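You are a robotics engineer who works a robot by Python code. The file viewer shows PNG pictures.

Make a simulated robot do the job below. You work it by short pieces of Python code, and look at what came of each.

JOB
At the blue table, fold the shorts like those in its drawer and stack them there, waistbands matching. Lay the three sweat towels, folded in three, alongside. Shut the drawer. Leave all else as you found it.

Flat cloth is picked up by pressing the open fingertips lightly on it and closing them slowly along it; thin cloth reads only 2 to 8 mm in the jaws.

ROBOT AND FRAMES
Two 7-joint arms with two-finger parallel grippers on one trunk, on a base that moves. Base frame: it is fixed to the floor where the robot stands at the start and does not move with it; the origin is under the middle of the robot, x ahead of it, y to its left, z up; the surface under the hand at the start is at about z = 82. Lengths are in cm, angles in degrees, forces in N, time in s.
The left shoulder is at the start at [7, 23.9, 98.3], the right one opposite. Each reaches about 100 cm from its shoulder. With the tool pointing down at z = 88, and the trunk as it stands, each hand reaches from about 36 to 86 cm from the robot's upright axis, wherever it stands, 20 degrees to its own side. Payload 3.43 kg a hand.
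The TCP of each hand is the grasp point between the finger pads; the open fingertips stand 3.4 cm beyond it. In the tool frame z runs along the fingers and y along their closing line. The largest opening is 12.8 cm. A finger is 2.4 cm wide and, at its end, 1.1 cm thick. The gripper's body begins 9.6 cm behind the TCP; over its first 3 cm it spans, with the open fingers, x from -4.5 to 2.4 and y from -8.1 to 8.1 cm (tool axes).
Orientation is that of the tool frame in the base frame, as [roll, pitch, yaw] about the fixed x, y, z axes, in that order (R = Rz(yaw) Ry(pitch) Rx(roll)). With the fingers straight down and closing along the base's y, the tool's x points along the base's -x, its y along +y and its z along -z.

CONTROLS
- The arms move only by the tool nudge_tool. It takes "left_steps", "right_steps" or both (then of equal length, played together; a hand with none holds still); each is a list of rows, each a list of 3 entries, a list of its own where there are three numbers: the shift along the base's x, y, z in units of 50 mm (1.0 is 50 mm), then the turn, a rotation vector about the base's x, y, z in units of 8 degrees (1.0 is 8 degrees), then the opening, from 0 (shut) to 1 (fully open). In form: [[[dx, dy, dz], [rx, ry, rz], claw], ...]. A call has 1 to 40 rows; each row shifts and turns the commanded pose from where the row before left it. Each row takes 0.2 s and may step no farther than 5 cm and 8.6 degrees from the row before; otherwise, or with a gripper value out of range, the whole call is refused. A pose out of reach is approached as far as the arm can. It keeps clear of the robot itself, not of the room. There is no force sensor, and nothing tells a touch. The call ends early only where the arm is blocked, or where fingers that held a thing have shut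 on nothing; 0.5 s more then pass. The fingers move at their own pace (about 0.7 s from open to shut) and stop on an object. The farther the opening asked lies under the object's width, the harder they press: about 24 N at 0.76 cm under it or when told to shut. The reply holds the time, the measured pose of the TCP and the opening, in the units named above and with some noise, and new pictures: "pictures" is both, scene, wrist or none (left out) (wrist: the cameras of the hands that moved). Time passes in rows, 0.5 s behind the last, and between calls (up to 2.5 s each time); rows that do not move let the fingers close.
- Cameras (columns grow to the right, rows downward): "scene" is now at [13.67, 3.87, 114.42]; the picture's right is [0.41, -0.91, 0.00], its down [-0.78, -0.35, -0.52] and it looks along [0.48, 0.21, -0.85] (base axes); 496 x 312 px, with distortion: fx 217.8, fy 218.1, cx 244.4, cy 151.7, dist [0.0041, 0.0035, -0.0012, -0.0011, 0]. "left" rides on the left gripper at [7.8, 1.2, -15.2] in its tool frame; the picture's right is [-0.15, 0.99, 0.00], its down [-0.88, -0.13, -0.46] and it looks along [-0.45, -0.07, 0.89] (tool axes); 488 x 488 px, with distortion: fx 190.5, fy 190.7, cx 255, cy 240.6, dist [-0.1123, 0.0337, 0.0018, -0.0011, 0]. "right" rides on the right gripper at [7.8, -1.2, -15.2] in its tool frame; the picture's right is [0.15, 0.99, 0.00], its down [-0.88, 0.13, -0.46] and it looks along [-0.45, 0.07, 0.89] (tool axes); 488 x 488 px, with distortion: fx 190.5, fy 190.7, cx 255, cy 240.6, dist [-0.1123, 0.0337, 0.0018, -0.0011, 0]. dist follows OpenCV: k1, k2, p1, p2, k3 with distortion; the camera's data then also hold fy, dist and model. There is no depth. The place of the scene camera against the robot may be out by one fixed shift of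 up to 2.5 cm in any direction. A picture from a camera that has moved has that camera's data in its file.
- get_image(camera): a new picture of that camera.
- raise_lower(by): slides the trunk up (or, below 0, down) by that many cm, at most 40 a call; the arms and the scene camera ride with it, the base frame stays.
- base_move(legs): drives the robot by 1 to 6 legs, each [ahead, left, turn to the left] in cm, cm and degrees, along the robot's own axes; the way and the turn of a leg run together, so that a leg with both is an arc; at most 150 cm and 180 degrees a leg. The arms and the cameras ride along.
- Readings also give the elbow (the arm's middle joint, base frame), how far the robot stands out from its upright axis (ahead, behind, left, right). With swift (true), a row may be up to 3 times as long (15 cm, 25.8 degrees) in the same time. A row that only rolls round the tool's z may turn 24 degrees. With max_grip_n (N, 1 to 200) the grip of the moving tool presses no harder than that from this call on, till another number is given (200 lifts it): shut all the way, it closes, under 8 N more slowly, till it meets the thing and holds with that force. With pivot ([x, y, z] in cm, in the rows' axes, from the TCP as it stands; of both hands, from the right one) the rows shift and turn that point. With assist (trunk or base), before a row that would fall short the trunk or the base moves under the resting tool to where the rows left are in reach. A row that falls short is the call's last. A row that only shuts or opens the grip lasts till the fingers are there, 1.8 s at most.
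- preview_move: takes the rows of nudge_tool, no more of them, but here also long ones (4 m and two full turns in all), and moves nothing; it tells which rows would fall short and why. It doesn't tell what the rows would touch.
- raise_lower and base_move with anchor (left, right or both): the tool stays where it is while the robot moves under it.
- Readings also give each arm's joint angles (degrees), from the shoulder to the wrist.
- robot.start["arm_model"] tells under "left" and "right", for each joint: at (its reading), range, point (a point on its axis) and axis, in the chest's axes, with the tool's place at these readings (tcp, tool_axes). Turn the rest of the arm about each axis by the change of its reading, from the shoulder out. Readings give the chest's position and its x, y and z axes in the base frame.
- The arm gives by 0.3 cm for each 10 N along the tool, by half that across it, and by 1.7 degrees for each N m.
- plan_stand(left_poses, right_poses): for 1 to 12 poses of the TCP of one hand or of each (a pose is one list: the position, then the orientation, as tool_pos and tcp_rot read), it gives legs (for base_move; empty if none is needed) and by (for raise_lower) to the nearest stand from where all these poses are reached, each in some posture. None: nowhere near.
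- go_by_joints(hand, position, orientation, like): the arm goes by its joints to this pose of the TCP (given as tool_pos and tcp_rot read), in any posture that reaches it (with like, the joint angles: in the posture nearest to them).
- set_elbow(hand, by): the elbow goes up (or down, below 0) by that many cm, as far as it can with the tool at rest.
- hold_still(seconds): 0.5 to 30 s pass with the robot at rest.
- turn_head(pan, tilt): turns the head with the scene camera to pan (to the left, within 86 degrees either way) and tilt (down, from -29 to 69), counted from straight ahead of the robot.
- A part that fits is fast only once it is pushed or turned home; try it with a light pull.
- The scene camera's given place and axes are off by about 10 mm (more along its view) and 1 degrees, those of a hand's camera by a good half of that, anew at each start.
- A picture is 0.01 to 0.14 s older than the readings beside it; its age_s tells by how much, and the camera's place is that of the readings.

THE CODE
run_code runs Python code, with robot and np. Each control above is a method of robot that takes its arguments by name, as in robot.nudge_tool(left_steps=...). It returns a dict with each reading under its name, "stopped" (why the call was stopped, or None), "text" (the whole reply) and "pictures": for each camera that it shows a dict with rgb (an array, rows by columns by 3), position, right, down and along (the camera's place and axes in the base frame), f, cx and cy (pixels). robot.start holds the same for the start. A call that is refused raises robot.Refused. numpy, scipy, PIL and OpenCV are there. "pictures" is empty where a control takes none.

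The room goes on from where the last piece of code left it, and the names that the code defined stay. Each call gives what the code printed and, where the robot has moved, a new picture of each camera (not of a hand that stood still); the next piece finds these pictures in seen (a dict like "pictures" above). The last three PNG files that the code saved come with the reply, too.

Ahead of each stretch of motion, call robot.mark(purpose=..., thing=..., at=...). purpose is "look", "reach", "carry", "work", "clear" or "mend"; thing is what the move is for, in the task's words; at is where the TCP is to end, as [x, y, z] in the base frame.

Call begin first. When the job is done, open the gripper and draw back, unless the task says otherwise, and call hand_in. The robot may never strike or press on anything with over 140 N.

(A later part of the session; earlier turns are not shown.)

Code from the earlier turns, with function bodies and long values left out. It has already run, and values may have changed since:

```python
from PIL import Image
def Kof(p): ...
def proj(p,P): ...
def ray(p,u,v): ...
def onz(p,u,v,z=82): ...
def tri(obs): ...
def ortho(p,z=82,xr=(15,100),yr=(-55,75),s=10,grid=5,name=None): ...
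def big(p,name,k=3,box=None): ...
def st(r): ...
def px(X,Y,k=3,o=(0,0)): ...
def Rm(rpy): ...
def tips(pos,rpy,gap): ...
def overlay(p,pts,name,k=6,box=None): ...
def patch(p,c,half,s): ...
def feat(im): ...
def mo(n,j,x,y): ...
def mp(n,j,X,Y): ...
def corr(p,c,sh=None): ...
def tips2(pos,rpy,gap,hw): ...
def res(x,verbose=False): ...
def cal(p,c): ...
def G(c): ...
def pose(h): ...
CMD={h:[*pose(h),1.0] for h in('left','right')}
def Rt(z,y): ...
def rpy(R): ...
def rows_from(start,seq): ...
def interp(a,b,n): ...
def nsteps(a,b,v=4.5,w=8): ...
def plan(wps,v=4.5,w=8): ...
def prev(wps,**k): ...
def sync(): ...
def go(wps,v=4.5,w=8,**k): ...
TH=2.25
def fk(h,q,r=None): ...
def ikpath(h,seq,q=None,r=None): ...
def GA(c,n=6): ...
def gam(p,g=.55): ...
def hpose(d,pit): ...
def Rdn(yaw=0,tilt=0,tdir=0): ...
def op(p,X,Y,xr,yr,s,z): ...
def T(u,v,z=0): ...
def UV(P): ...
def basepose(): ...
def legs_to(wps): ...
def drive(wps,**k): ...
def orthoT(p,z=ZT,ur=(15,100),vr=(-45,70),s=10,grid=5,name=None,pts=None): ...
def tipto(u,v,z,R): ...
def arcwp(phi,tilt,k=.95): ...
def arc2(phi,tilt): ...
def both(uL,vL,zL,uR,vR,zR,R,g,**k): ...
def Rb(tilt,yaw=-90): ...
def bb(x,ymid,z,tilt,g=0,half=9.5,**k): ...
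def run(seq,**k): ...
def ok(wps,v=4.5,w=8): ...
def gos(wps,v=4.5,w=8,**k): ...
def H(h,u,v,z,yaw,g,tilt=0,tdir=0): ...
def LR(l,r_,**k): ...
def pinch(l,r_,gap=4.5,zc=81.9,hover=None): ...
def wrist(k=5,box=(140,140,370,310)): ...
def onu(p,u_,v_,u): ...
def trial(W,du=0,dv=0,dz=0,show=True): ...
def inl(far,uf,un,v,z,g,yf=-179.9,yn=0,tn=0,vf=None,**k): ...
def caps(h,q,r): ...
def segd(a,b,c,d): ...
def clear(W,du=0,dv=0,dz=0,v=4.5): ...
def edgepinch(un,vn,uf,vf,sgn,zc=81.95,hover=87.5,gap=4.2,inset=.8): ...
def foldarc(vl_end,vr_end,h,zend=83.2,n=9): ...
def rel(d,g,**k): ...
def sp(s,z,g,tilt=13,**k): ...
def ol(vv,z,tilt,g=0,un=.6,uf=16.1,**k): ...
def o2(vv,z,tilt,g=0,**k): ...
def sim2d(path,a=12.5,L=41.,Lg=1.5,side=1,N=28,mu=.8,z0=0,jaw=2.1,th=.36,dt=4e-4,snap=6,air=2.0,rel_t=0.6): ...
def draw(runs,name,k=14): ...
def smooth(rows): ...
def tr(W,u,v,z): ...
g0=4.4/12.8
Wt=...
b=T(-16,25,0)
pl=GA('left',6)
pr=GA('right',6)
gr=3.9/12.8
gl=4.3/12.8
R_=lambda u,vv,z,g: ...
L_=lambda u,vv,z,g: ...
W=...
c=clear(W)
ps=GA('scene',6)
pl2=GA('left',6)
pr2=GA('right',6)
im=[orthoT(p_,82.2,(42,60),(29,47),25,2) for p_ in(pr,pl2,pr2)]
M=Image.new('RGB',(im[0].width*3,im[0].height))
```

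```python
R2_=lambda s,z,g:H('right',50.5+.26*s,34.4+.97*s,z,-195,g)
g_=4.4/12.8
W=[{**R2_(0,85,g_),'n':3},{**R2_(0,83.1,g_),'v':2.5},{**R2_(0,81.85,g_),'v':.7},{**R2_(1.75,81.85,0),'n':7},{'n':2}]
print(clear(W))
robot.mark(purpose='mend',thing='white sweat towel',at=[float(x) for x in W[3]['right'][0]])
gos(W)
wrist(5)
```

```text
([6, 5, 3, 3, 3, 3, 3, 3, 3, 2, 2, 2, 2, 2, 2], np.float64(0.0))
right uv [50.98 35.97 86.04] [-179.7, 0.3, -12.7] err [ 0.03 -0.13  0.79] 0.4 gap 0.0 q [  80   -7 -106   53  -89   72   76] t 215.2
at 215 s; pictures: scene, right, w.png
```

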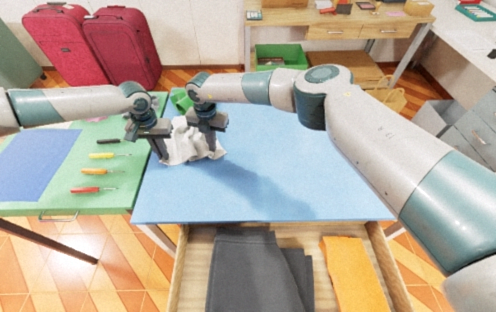

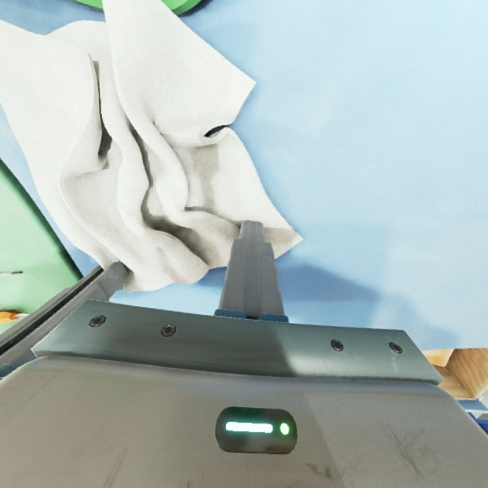

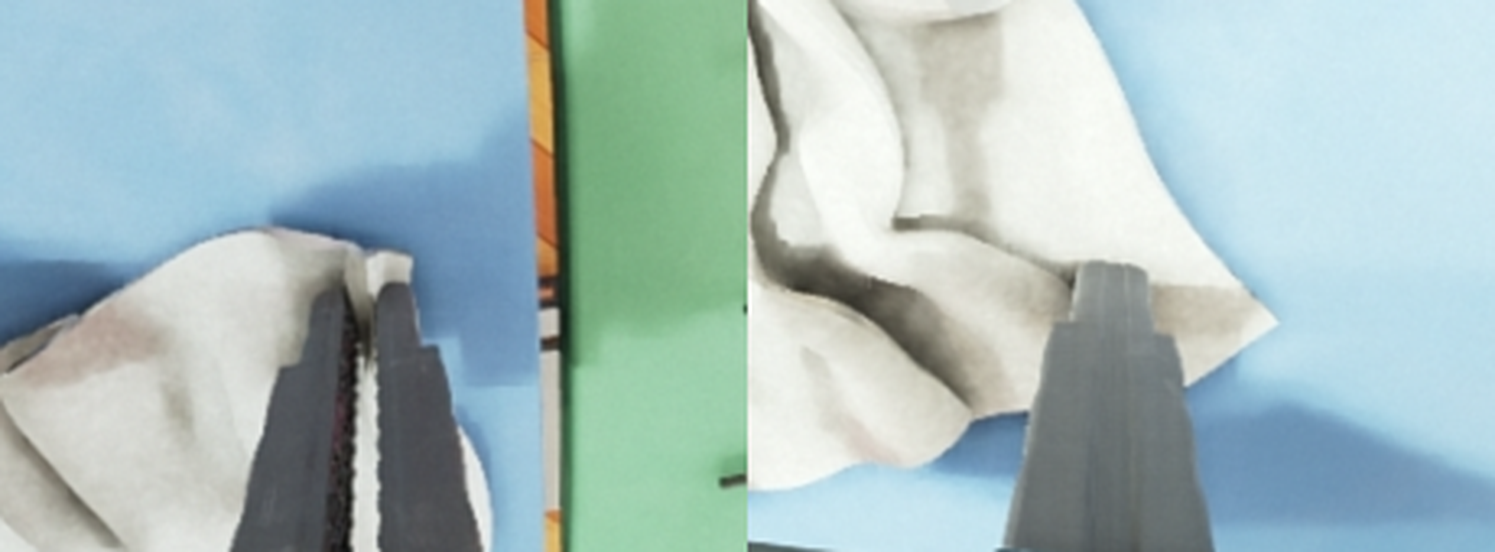

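```python
W=[{**R2_(1.75,84,0),'v':2.5},H('right',50.6,33.8,85.5,-222,4.2/12.8)]
print(clear(W))
robot.mark(purpose='mend',thing='white sweat towel',at=[float(x) for x in W[-1]['right'][0]])
gos(W)
pl2=GA('left',6);pr2=GA('right',6)
im=[orthoT(p_,82.2,(42,60),(27,45),30,2) for p_ in(pl2,pr2)]
M=Image.new('RGB',(im[0].width*2,im[0].height));[M.paste(x,(i*im[0].width,0)) for i,x in enumerate(im)];M.save('o.png')
```

```text
([2, 2, 3, 4, 5], np.float64(0.0))
right uv [50.57 33.77 88.98] [180.0, 0.1, -39.7] err [-0.02 -0.03  0.08] 0.1 gap 4.21 q [  83   -3 -106   62  -88   73  107] t 216.8
at 217 s; pictures: scene, right, o.png
```

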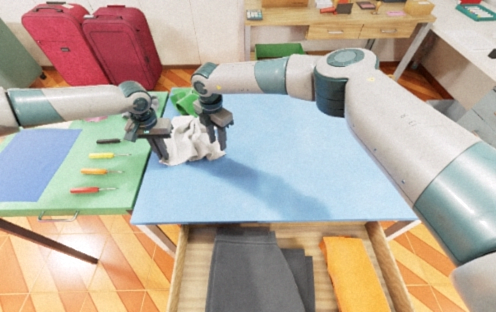

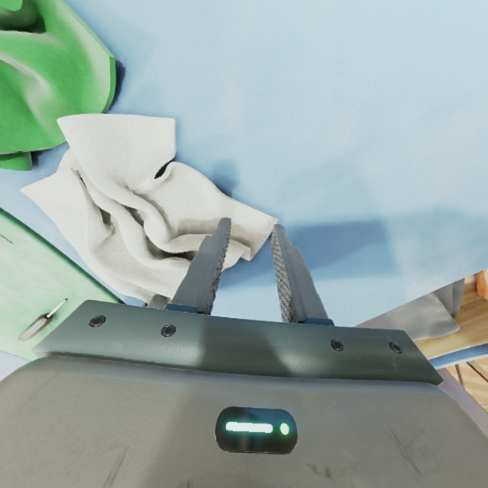

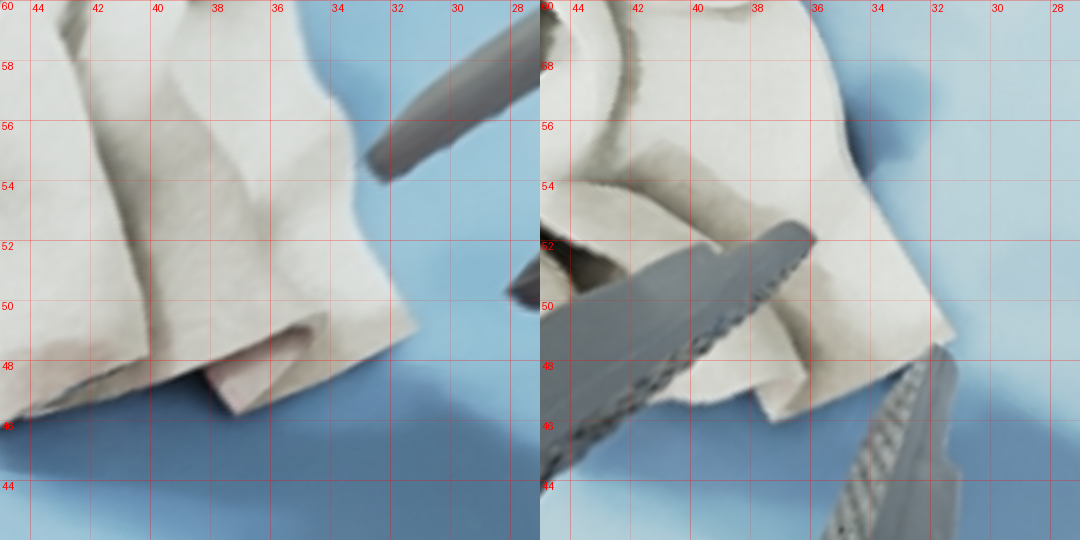

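```python
R3_=lambda s,z,g:H('right',50.46+.82*s,33.96+.57*s,z,-235,g,1.5,35)
g_=4.2/12.8
W=[{**R3_(0,83.1,g_),'v':2.5},{**R3_(0,81.9,g_),'v':.7},{**R3_(1.7,81.9,0),'n':7},{'n':2}]
print(clear(W))
robot.mark(purpose='mend',thing='white sweat towel',at=[float(x) for x in W[2]['right'][0]])
gos(W)
wrist(5)
```

```text
([5, 5, 5, 5, 5, 5, 5, 5, 5, 5, 5, 5, 5], np.float64(0.0))
right uv [51.71 34.81 85.76] [-178.4, 0.1, -52.9] err [-0.07 -0.07  0.46] 0.2 gap 0.68 q [  80   -5 -107   55  -90   70  117] t 219.4
at 219 s; pictures: scene, right, w.png
```

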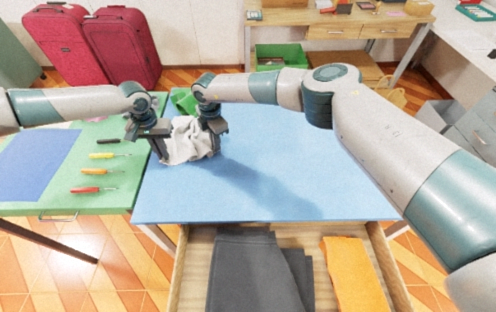

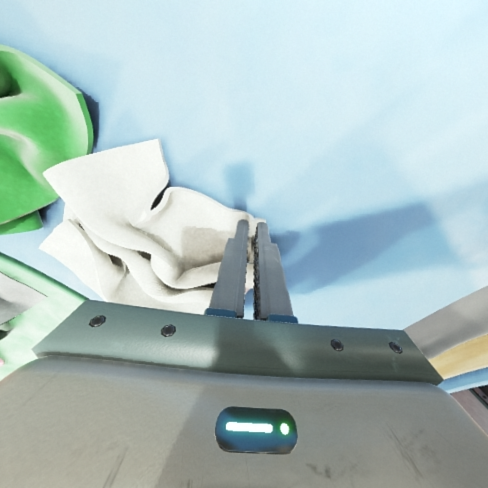

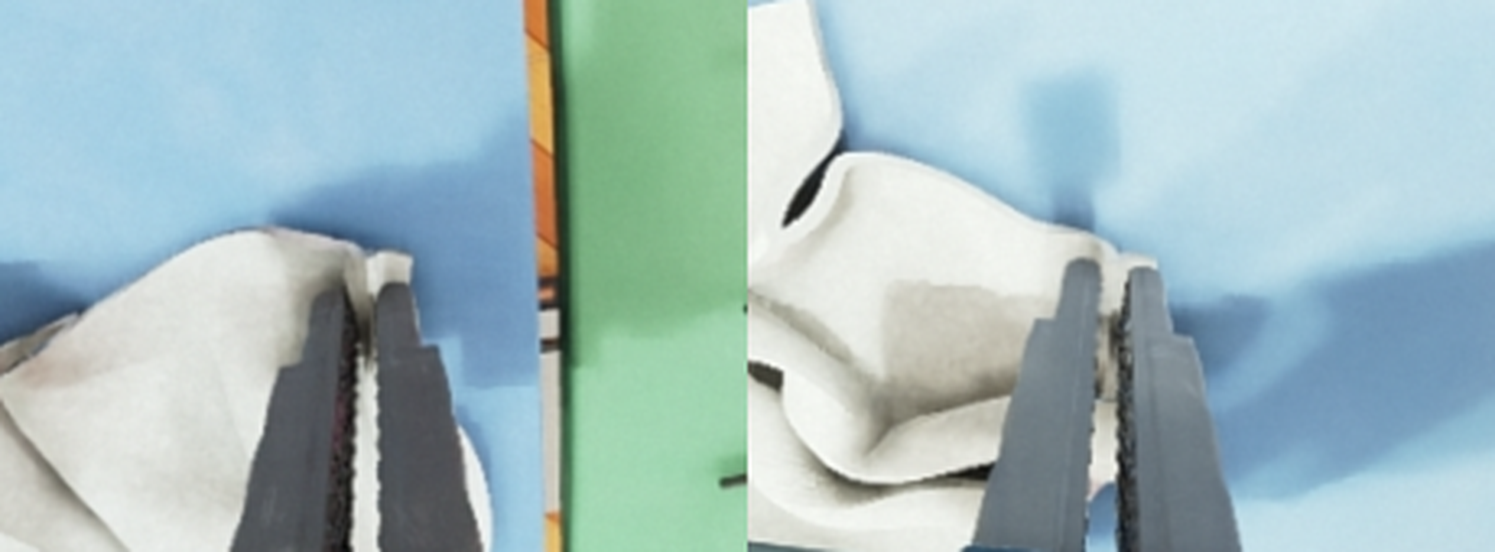

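```python
W=[LR((47.5,53,85,0,0),(51,33,85,-235,0),v=3),LR((46.5,48,96,0,0),(48,22,94,-243,0)),LR((49,38,110,0,0),(49,5.5,107.5,-252,0))]
print(clear(W))
robot.mark(purpose='work',thing='white sweat towel',at=[float(x) for x in W[-1]['left'][0]])
gos(W)
big(GA('scene',4),'s.png',4,(100,0,400,220))
```

```text
([5, 6, 7, 9, 10, 12, 13, 14, 16, 17, 19], np.float64(0.0))
left uv [ 48.95  37.93 113.46] [-179.9, 0.0, -177.8] err [-0.05 -0.07  0.06] 0.1 gap 0.7 q [102  29 -95  91 100 -91  62] t 223.2
right uv [ 48.9    5.35 110.97] [-179.9, 0.0, -69.6] err [-0.1  -0.15  0.07] 0.2 gap 0.62 q [ 105   34 -104   94  -78   84  129] t 223.2
at 224 s; pictures: scene, right, left, s.png
```

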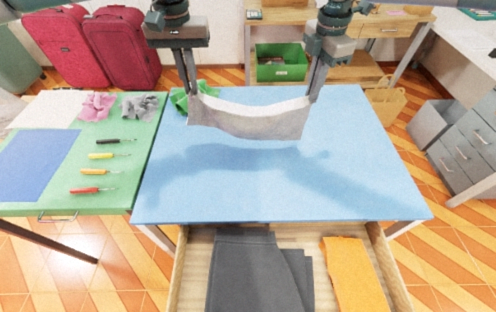

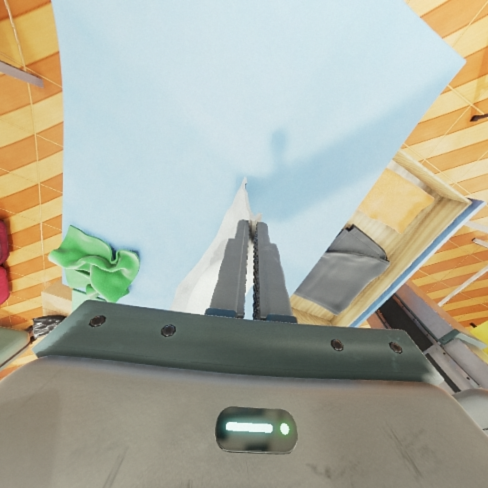

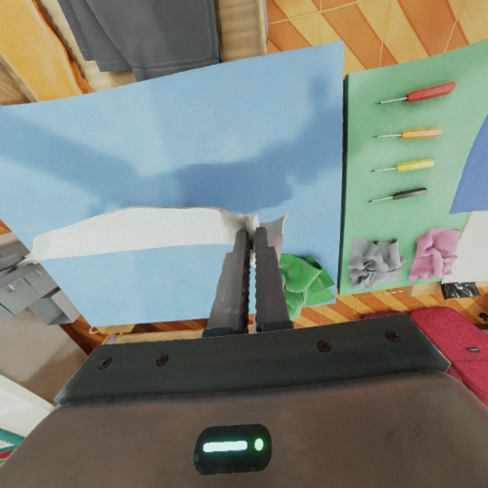

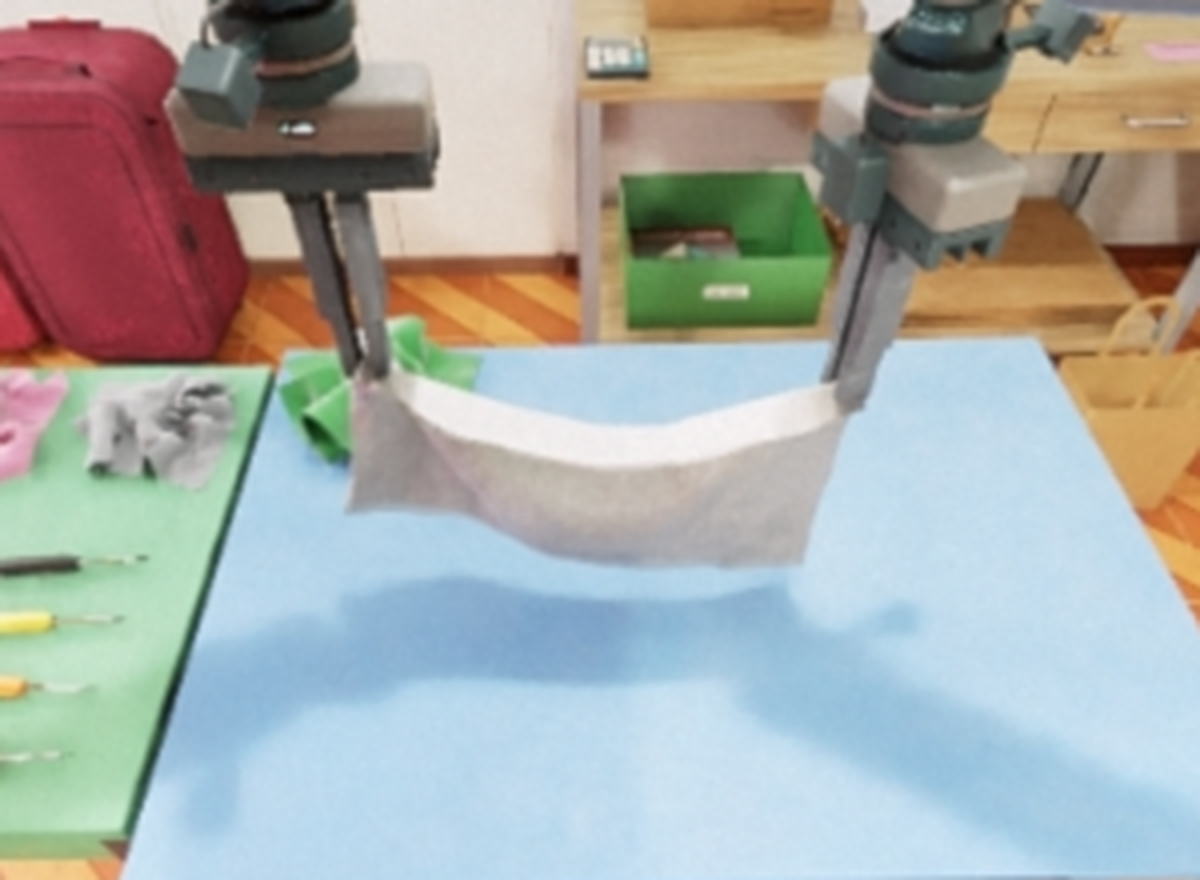

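```python
ps=GA('scene',6);pl=GA('left',6);pr=GA('right',6)
for obs in([(ps,187,127.8),(pl,287,214)],[(ps,300.3,140.8),(pr,246,178)]):
    X,e=tri(obs);print(UV(X),e)
big(pl,'l.png',4,(20,180,320,290));big(pr,'r.png',6,(160,160,300,320))
```

```text
[53.93 44.03 90.79] [array([-0.2,  0.1]), array([-0.3,  0.2])]
[50.89  3.92 86.43] [array([-0.6, -0.3]), array([ 0.9, -0.7])]
at 226 s; pictures: l.png, r.png
```

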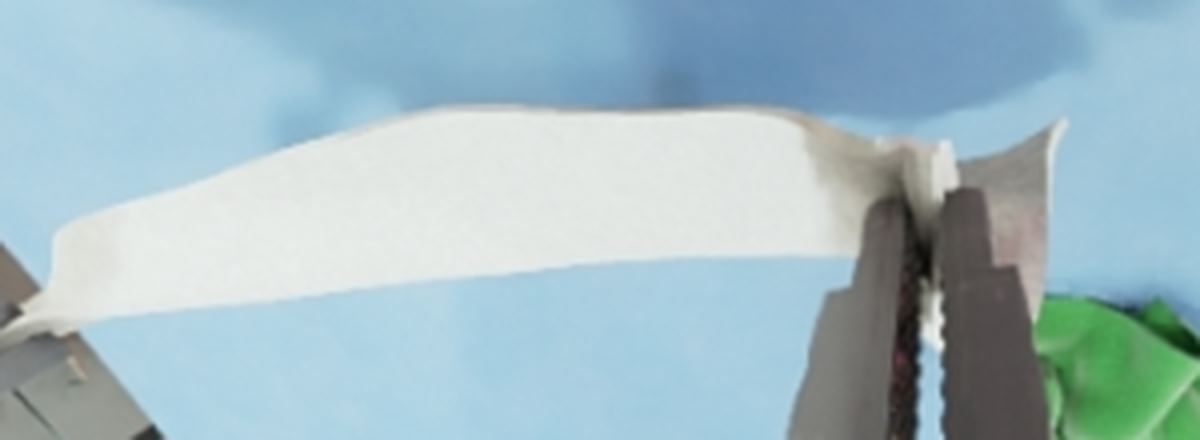

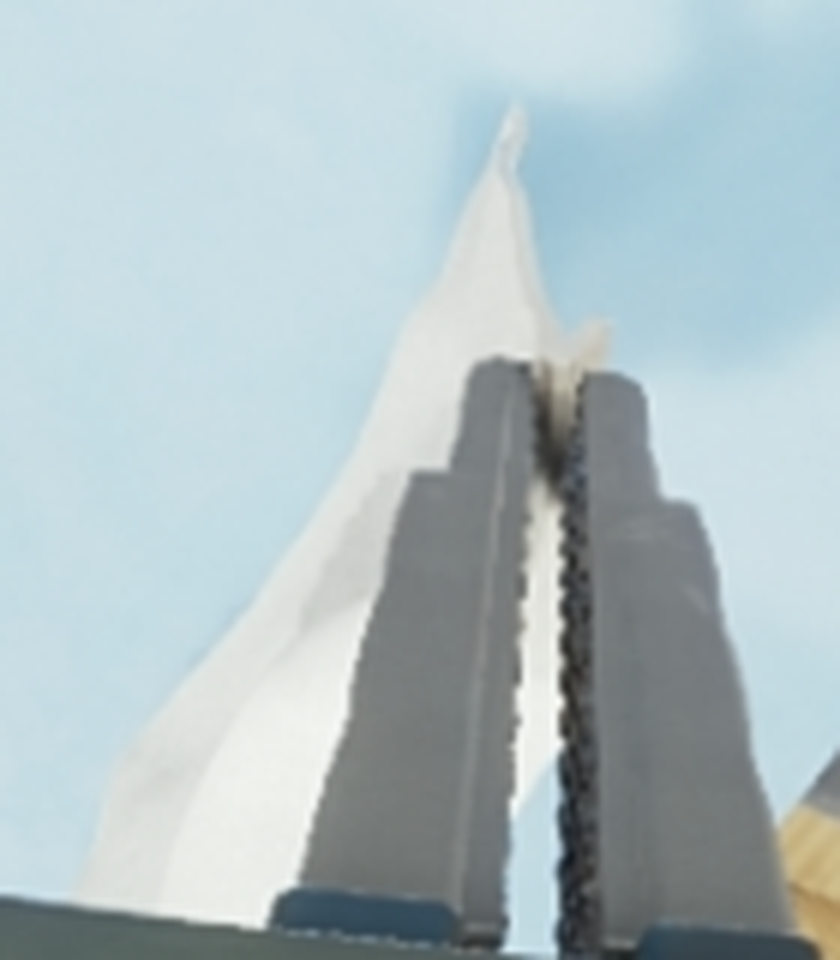

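```python
def spr(u,z,g=0,vl=38.6,vr=4.7,yr=-260,**k): return LR((u,vl,z,0,g),(u+.3,vr,z+.2,yr,g),**k)
W=[spr(33,106,yr=-256),spr(27.8,105,v=3),spr(28,104.5,n=1),spr(31,103.3),spr(34.5,100.8),spr(38,97.6),spr(41.3,94.2),spr(44.5,90.8),spr(47.3,87.6),spr(49.3,85),spr(50.3,83.2)]
W2=[spr(51,83.7,.17),spr(53.8,83.6,.17),spr(57.5,83.5,.2),spr(58,88,.3,yr=-252),LR((40,38,92,0,g0),(54,12,92,-205,g0)),inl('right',50.5,31.5,29,91,g0)]
print(clear(W+W2))
robot.mark(purpose='work',thing='white sweat towel',at=[float(x) for x in W[-1]['left'][0]])
assert ok(W+W2)
go(W+W2)
ps=GA('scene',6);pl=GA('left',6);pr=GA('right',6)
im=[orthoT(p_,82.0,(20,62),(-6,48),9,5) for p_ in(ps,pl,pr)]
M=Image.new('RGB',(im[0].width*3,im[0].height));[M.paste(x,(i*im[0].width,0)) for i,x in enumerate(im)];M.save('o.png')
```

```text
([19, 19, 20, 20, 20, 20, 20, 20, 20, 20, 20, 20, 20, 20, 20, 20, 20, 20, 20, 20, 20, 20, 20, 18, 17, 16, 15, 15, 15, 11, 8, 8, 8], np.float64(0.0))
left uv [31.41 28.98 94.49] [179.9, 0.2, -177.8] err [-0.09 -0.02  0.09] 0.2 gap 4.29 q [  86   23 -103  119   80  -80   98] t 232.9
right uv [50.5  28.99 94.49] [-179.9, 0.1, 2.4] err [-0.   -0.01  0.09] 0.1 gap 4.42 q [  89    5 -104   72  -87   76   67] t 232.9
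at 233 s; pictures: scene, right, left, o.png
```

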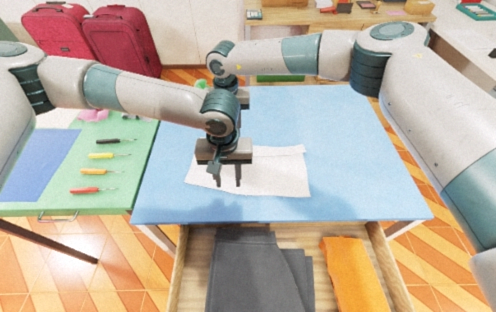

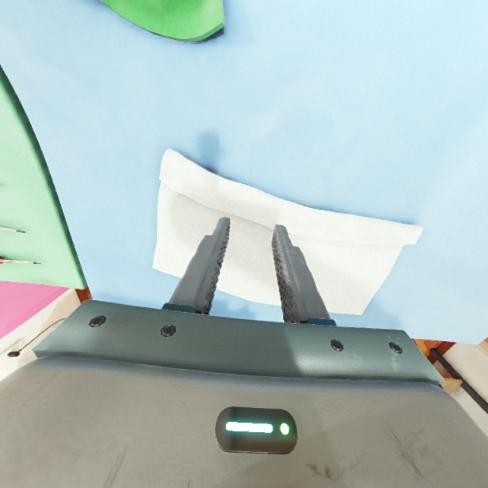

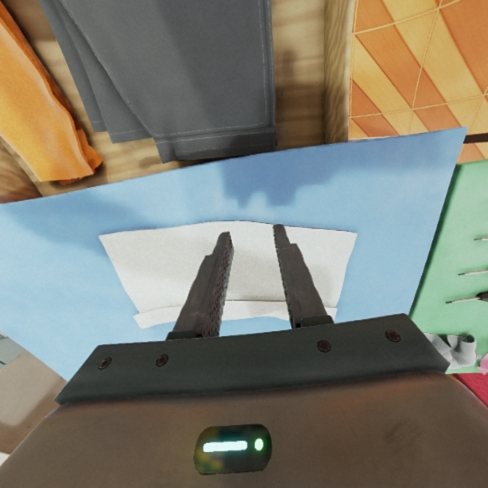

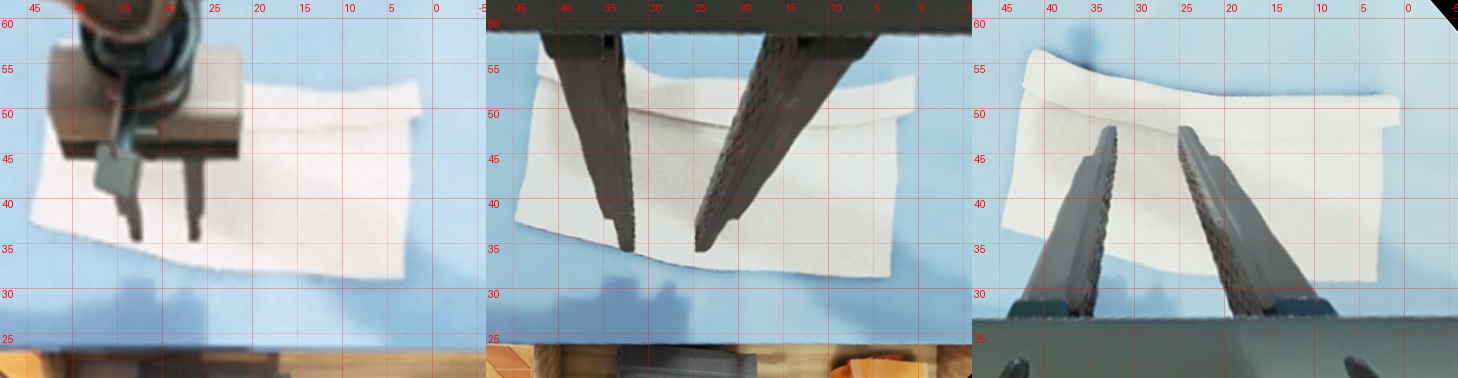

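```python
gw=.92
def sw(s,z,**k): return LR((49.4+s*.96,33.0-s*.27,z,-15.5,gw),(46.7+s,10.5,z,-179.9,gw),**k)
W=[LR((33,32,91,-3,.5),(49,17,90,-179.9,.6)),sw(-3.4,86),sw(-3.2,83.2,v=2.8),sw(-2.6,82.42,v=1),sw(1.6,82.42,v=1.5)]
print(clear(W))
robot.mark(purpose='mend',thing='white sweat towel',at=[float(x) for x in W[-1]['left'][0]])
gos(W)
wrist(4,(100,150,400,330))
big(GA('scene',4),'s.png',6,(160,110,340,210))
```

```text
([8, 7, 8, 5, 4, 5, 8, 8, 8, 8, 7, 7, 6], np.float64(0.0))
left uv [50.95 32.59 85.93] [180.0, -0.1, 166.6] err [0.01 0.03 0.11] 0.2 gap 11.8 q [  81   19 -104   78   84  -72   46] t 236.9
right uv [48.35 10.38 85.88] [-179.8, 0.0, 2.4] err [ 0.06 -0.12  0.06] 0.2 gap 11.83 q [  84   26 -110   87  -95   67   62] t 236.9
at 237 s; pictures: scene, right, left, w.png, s.png
```

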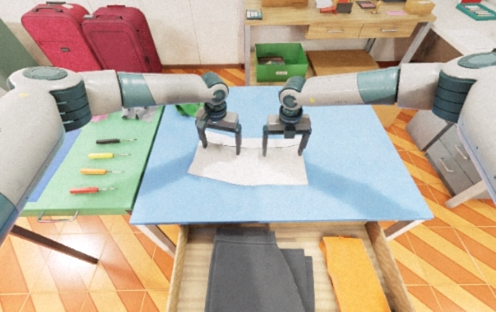

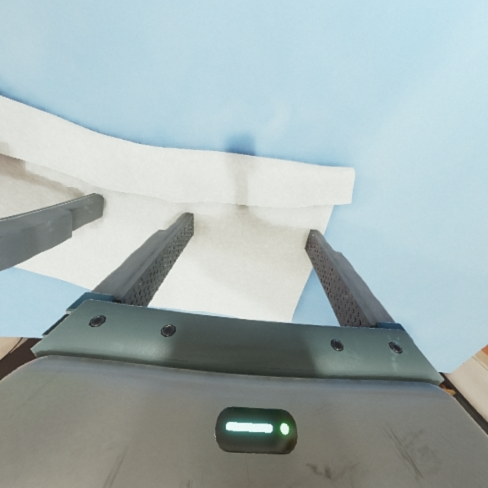

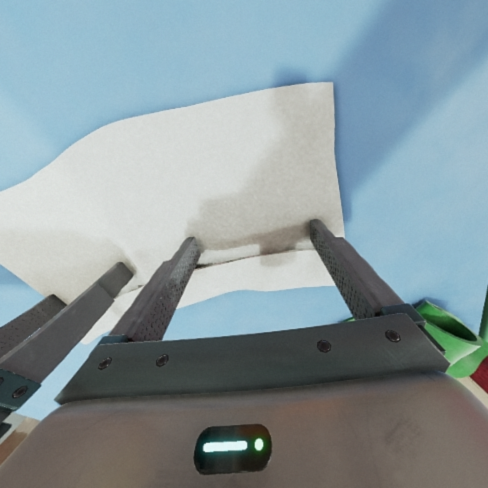

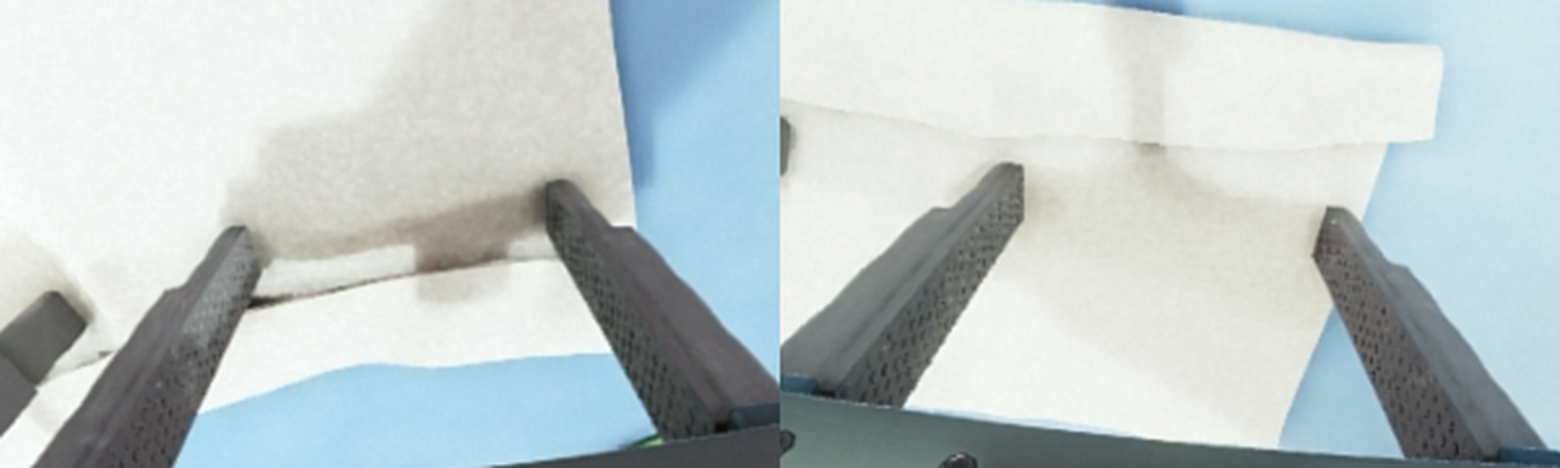

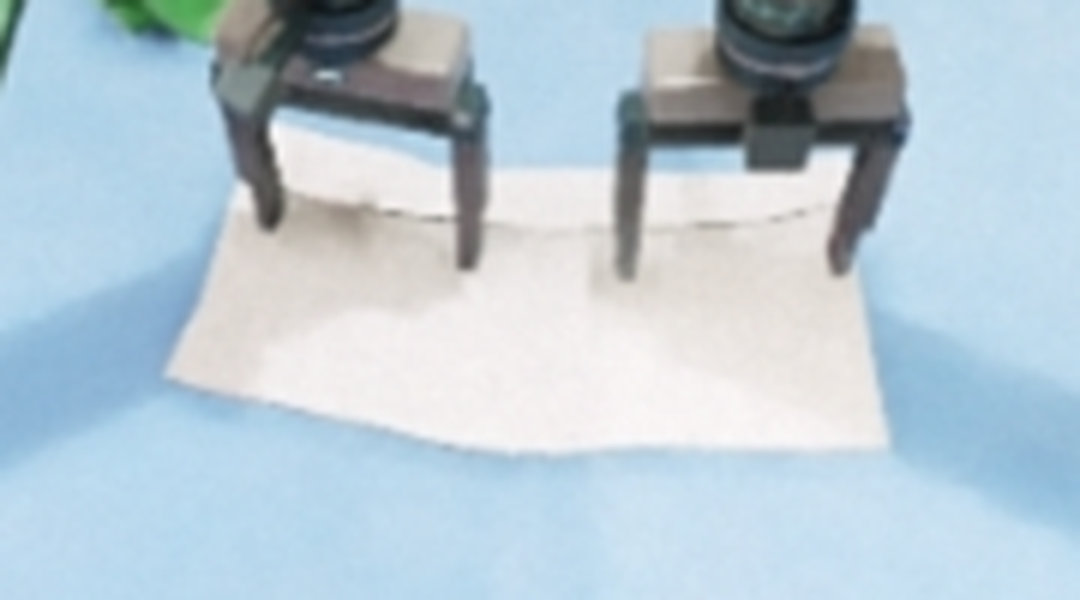

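```python
W=[sw(1.6,82.7),sw(6.0,82.7,v=1.5)]
robot.mark(purpose='mend',thing='white sweat towel',at=[float(x) for x in W[-1]['left'][0]])
gos(W)
wrist(4,(100,150,400,330))
big(GA('scene',4),'s.png',6,(160,110,340,210))
```

```text
left uv [55.14 31.34 86.15] [180.0, -0.2, 166.6] err [-0.02 -0.04  0.05] 0.2 gap 11.8 q [  80   14 -102   66   86  -73   38] t 238.3
right uv [52.73 10.37 86.08] [-179.7, 0.0, 2.4] err [ 0.03 -0.13 -0.02] 0.3 gap 11.8 q [  84   23 -109   77  -91   68   55] t 238.3
at 238 s; pictures: scene, right, left, w.png, s.png
```

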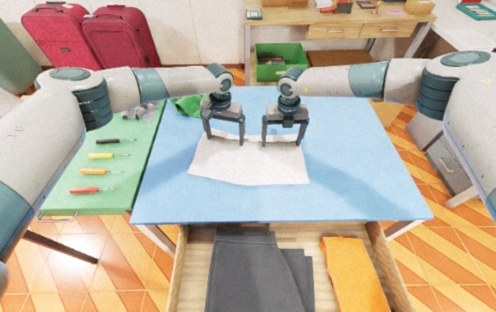

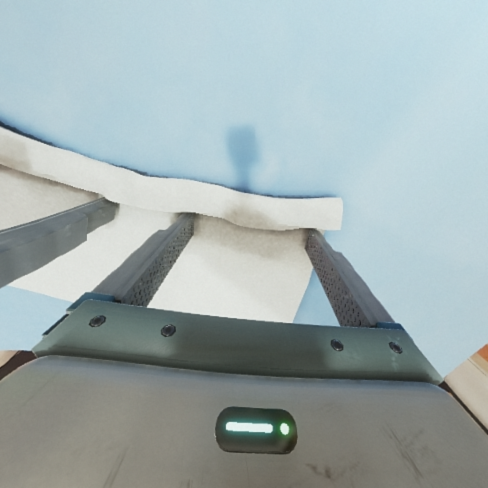

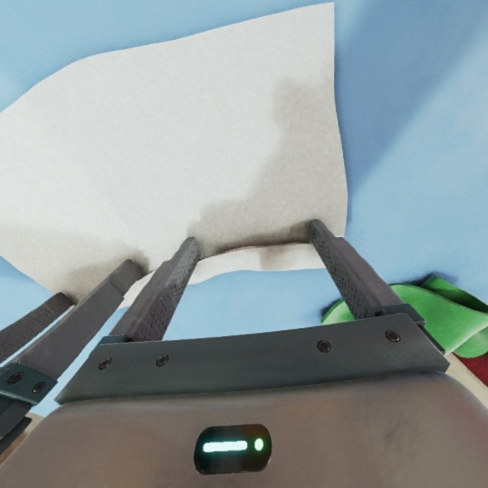

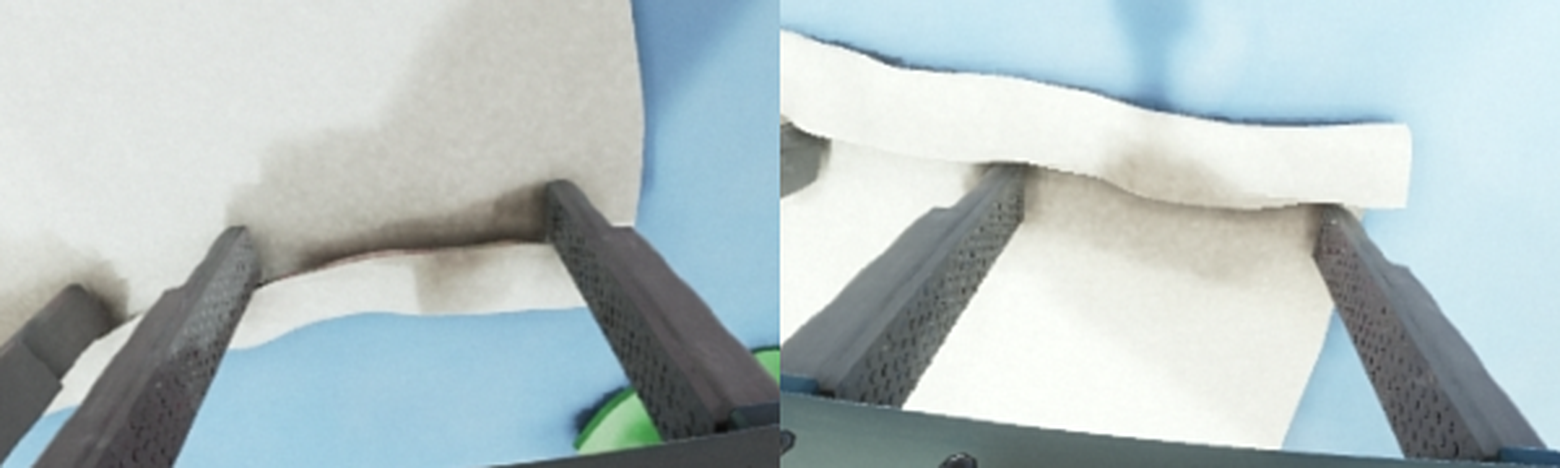

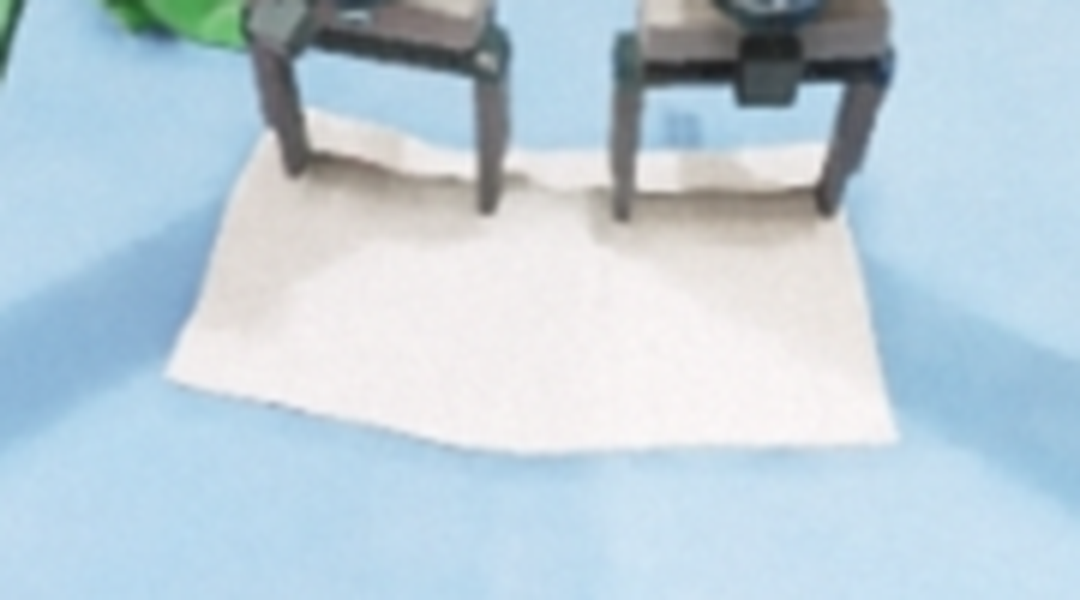

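```python
W=[sw(11.3,82.75,v=1.8),sw(11.3,85,v=2.5),LR((54,32,90,-8,.6),(57,12,90,-179.9,.6))]
robot.mark(purpose='mend',thing='white sweat towel',at=[float(x) for x in W[0]['left'][0]])
gos(W)
ps=GA('scene',6);pl=GA('left',6);pr=GA('right',6)
im=[orthoT(p_,82.0,(28,70),(-6,48),9,5) for p_ in(ps,pl,pr)]
M=Image.new('RGB',(im[0].width*3,im[0].height));[M.paste(x,(i*im[0].width,0)) for i,x in enumerate(im)];M.save('o.png')
big(ps,'s.png',6,(160,100,340,200))
```

```text
left uv [54.01 31.97 93.47] [179.9, 0.1, 174.3] err [ 0.01 -0.03  0.07] 0.2 gap 7.72 q [  86   17 -101   75   89  -77   50] t 240.8
right uv [57.02 11.92 93.44] [-179.9, 0.0, 2.5] err [ 0.03 -0.08  0.04] 0.2 gap 7.64 q [  88   19 -105   69  -86   74   49] t 240.8
at 241 s; pictures: scene, right, left, o.png, s.png
```

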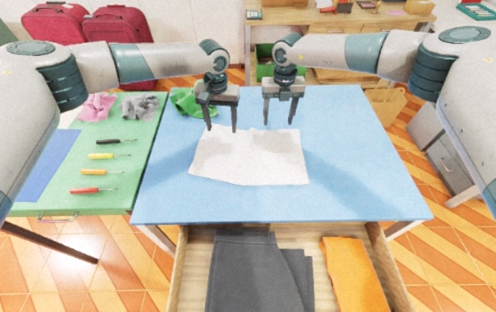

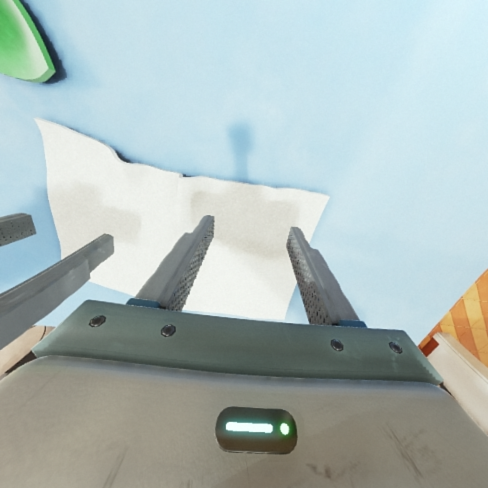

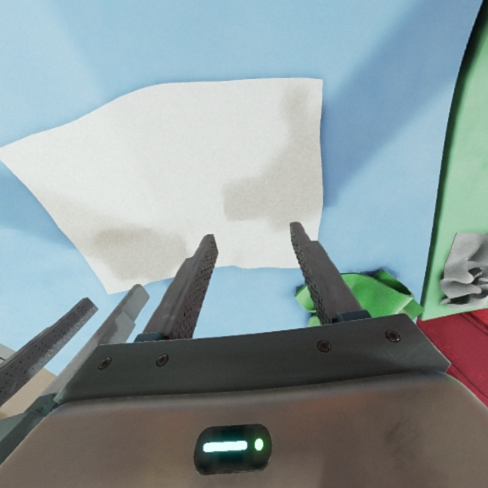

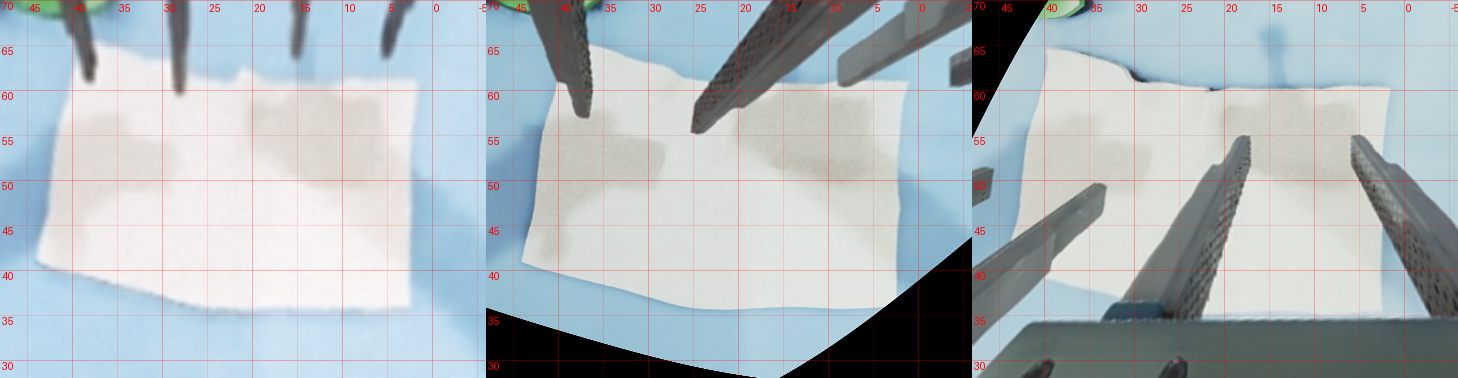

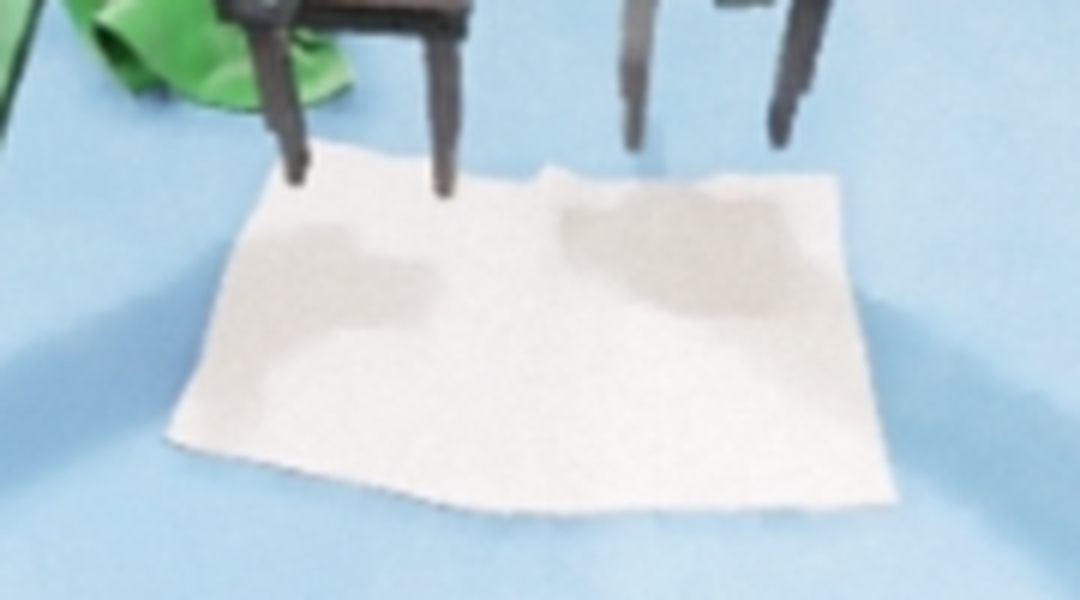

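```python
def rp(Pn,Pf,ya,z,g,**k): return LR((Pn[0],Pn[1],z,ya,g),(Pf[0],Pf[1],z,-179.9+ya,g),**k)
Pn,Pf,ya=(41.2,31.3),(58.0,28.75),-8.6;g_=4.4/12.8
W=[LR((41.5,35,89,-8.6,g_),(58,20,89,-186,g_)),rp(Pn,Pf,ya,86,g_),rp(Pn,Pf,ya,83.2,g_,v=2.8),rp(Pn,Pf,ya,81.92,g_,v=.7),rp(Pn,Pf,ya,81.92,0,n=7),{'n':2}]
print(clear(W),ok(W))
```

```text
([4, 6, 9, 8, 7, 4, 4, 4, 4, 4, 4, 4, 4, 4, 4, 4, 4, 4], np.float64(0.0)) True
at 241 s; pictures: scene
```

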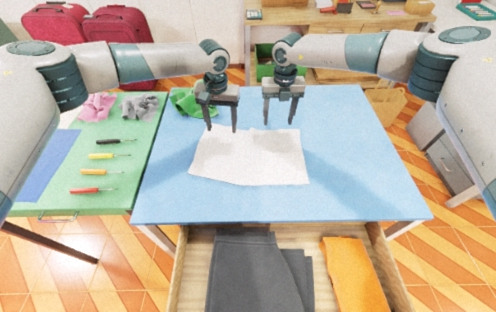

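```python
robot.mark(purpose='reach',thing='white sweat towel',at=[float(x) for x in W[-2]['left'][0]])
gos(W)
wrist(5,(140,140,370,330))
```

```text
left uv [41.21 31.31 85.77] [-179.7, 0.4, 173.9] err [0.01 0.01 0.45] 0.6 gap 0.86 q [  81   22 -107   98   78  -71   71] t 245.0
right uv [58.11 28.87 85.82] [-179.9, -0.3, -6.1] err [0.1  0.13 0.5 ] 0.4 gap 0.68 q [  79   -6 -105   39  -86   72   54] t 245.0
at 245 s; pictures: scene, right, left, w.png
```

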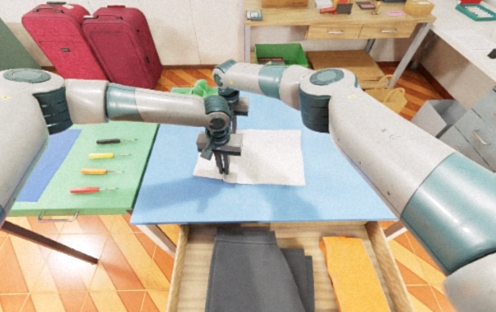

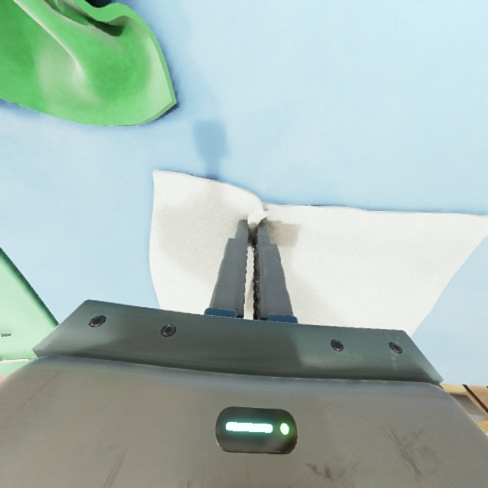

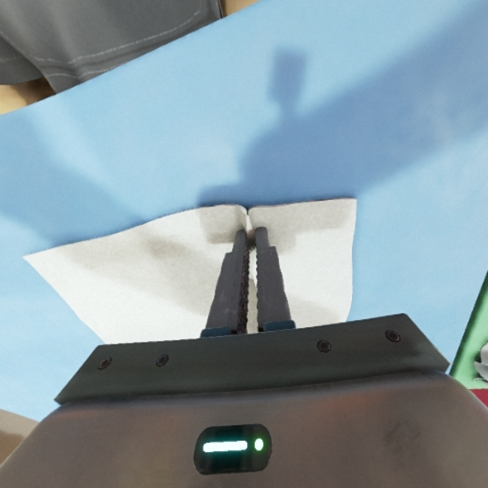

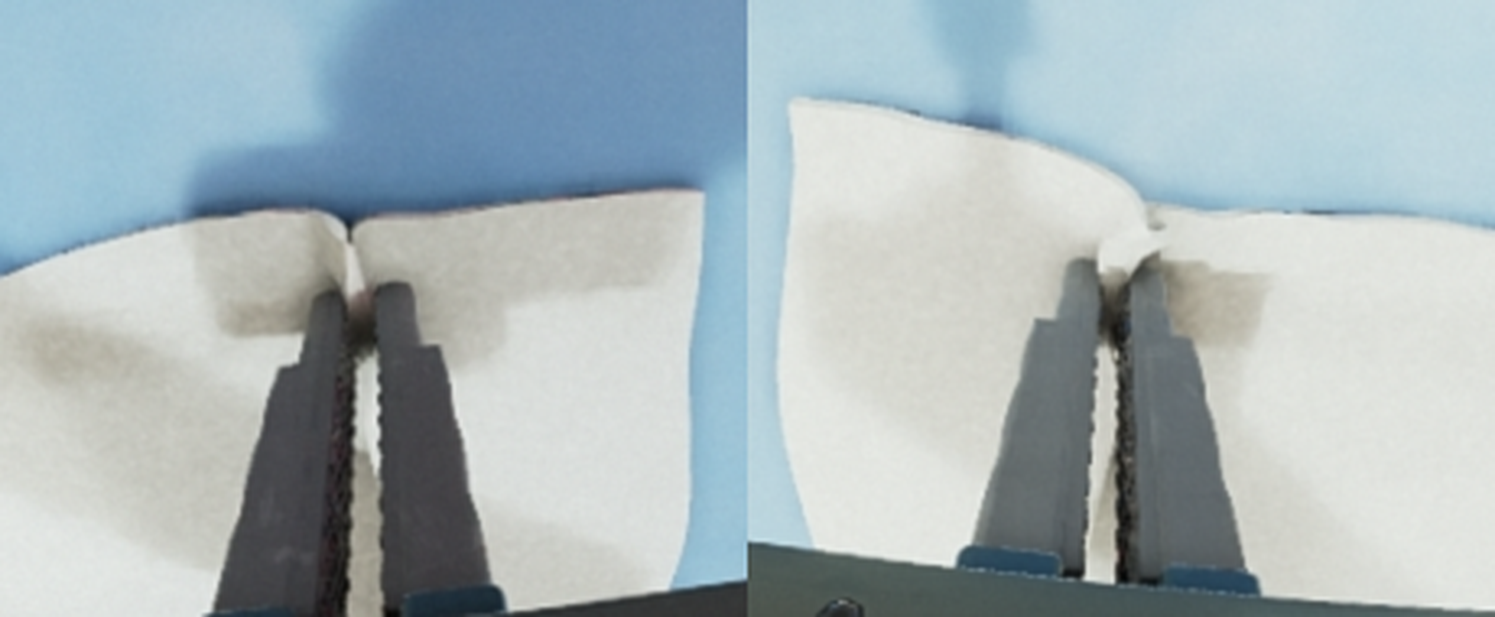

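```python
W=[rp(Pn,Pf,ya,85,0,v=3),rp((40,26),(56.9,24.3),-5,98,0),rp((35,22),(52,22),0,110,0),rp((22,20.3),(39,20.3),0,112,0)]
print(clear(W))
robot.mark(purpose='carry',thing='white sweat towel',at=[float(x) for x in T(.6,-1.3,115.4)])
gos(W)
b=T(-37,3,0);drive([(b[0],b[1],TH)])
ps=GA('scene',6);pl=GA('left',6);pr=GA('right',6)
print(UV(CMD['left'][0]),UV(CMD['right'][0]))
big(pl,'l.png',8,(200,130,320,260));big(pr,'r.png',8,(190,130,310,260));big(ps,'s.png',5,(190,60,350,270))
```

```text
([4, 4, 5, 5, 5, 5, 5, 5, 5, 5, 6, 7, 6], np.float64(0.0))
left uv [ 21.85  20.2  115.56] [179.9, 0.0, -177.7] err [-0.15 -0.11  0.16] 0.1 gap 0.81 q [108   9 -88 124 107 -85 114] t 249.2
right uv [ 38.91  20.22 115.57] [-179.8, 0.1, 2.1] err [-0.08 -0.09  0.17] 0.3 gap 0.49 q [108  22 -97 105 -74  86  81] t 249.2
stopped: None | clock: 252.1 | left_tool_pos: [0.59, -0.93, 115.53] | left_tcp_rot: [179.9, 0.0, -177.3] | left_finger_gap: 0.81 | right_tool_pos: [17.64, -0.08, 115.49] | right_tcp_rot: [-179.9, 0.0, 2.8] | right_finger_gap: 0.49 | robot x, y, heading: [-37.57, 1.78, 2.4] | chest position: [-36.47, 1.85, 128.35]
[  0.55  -0.95 115.53] [ 17.62  -0.77 115.49]
at 254 s; pictures: scene, right, left, l.png, r.png, s.png
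```

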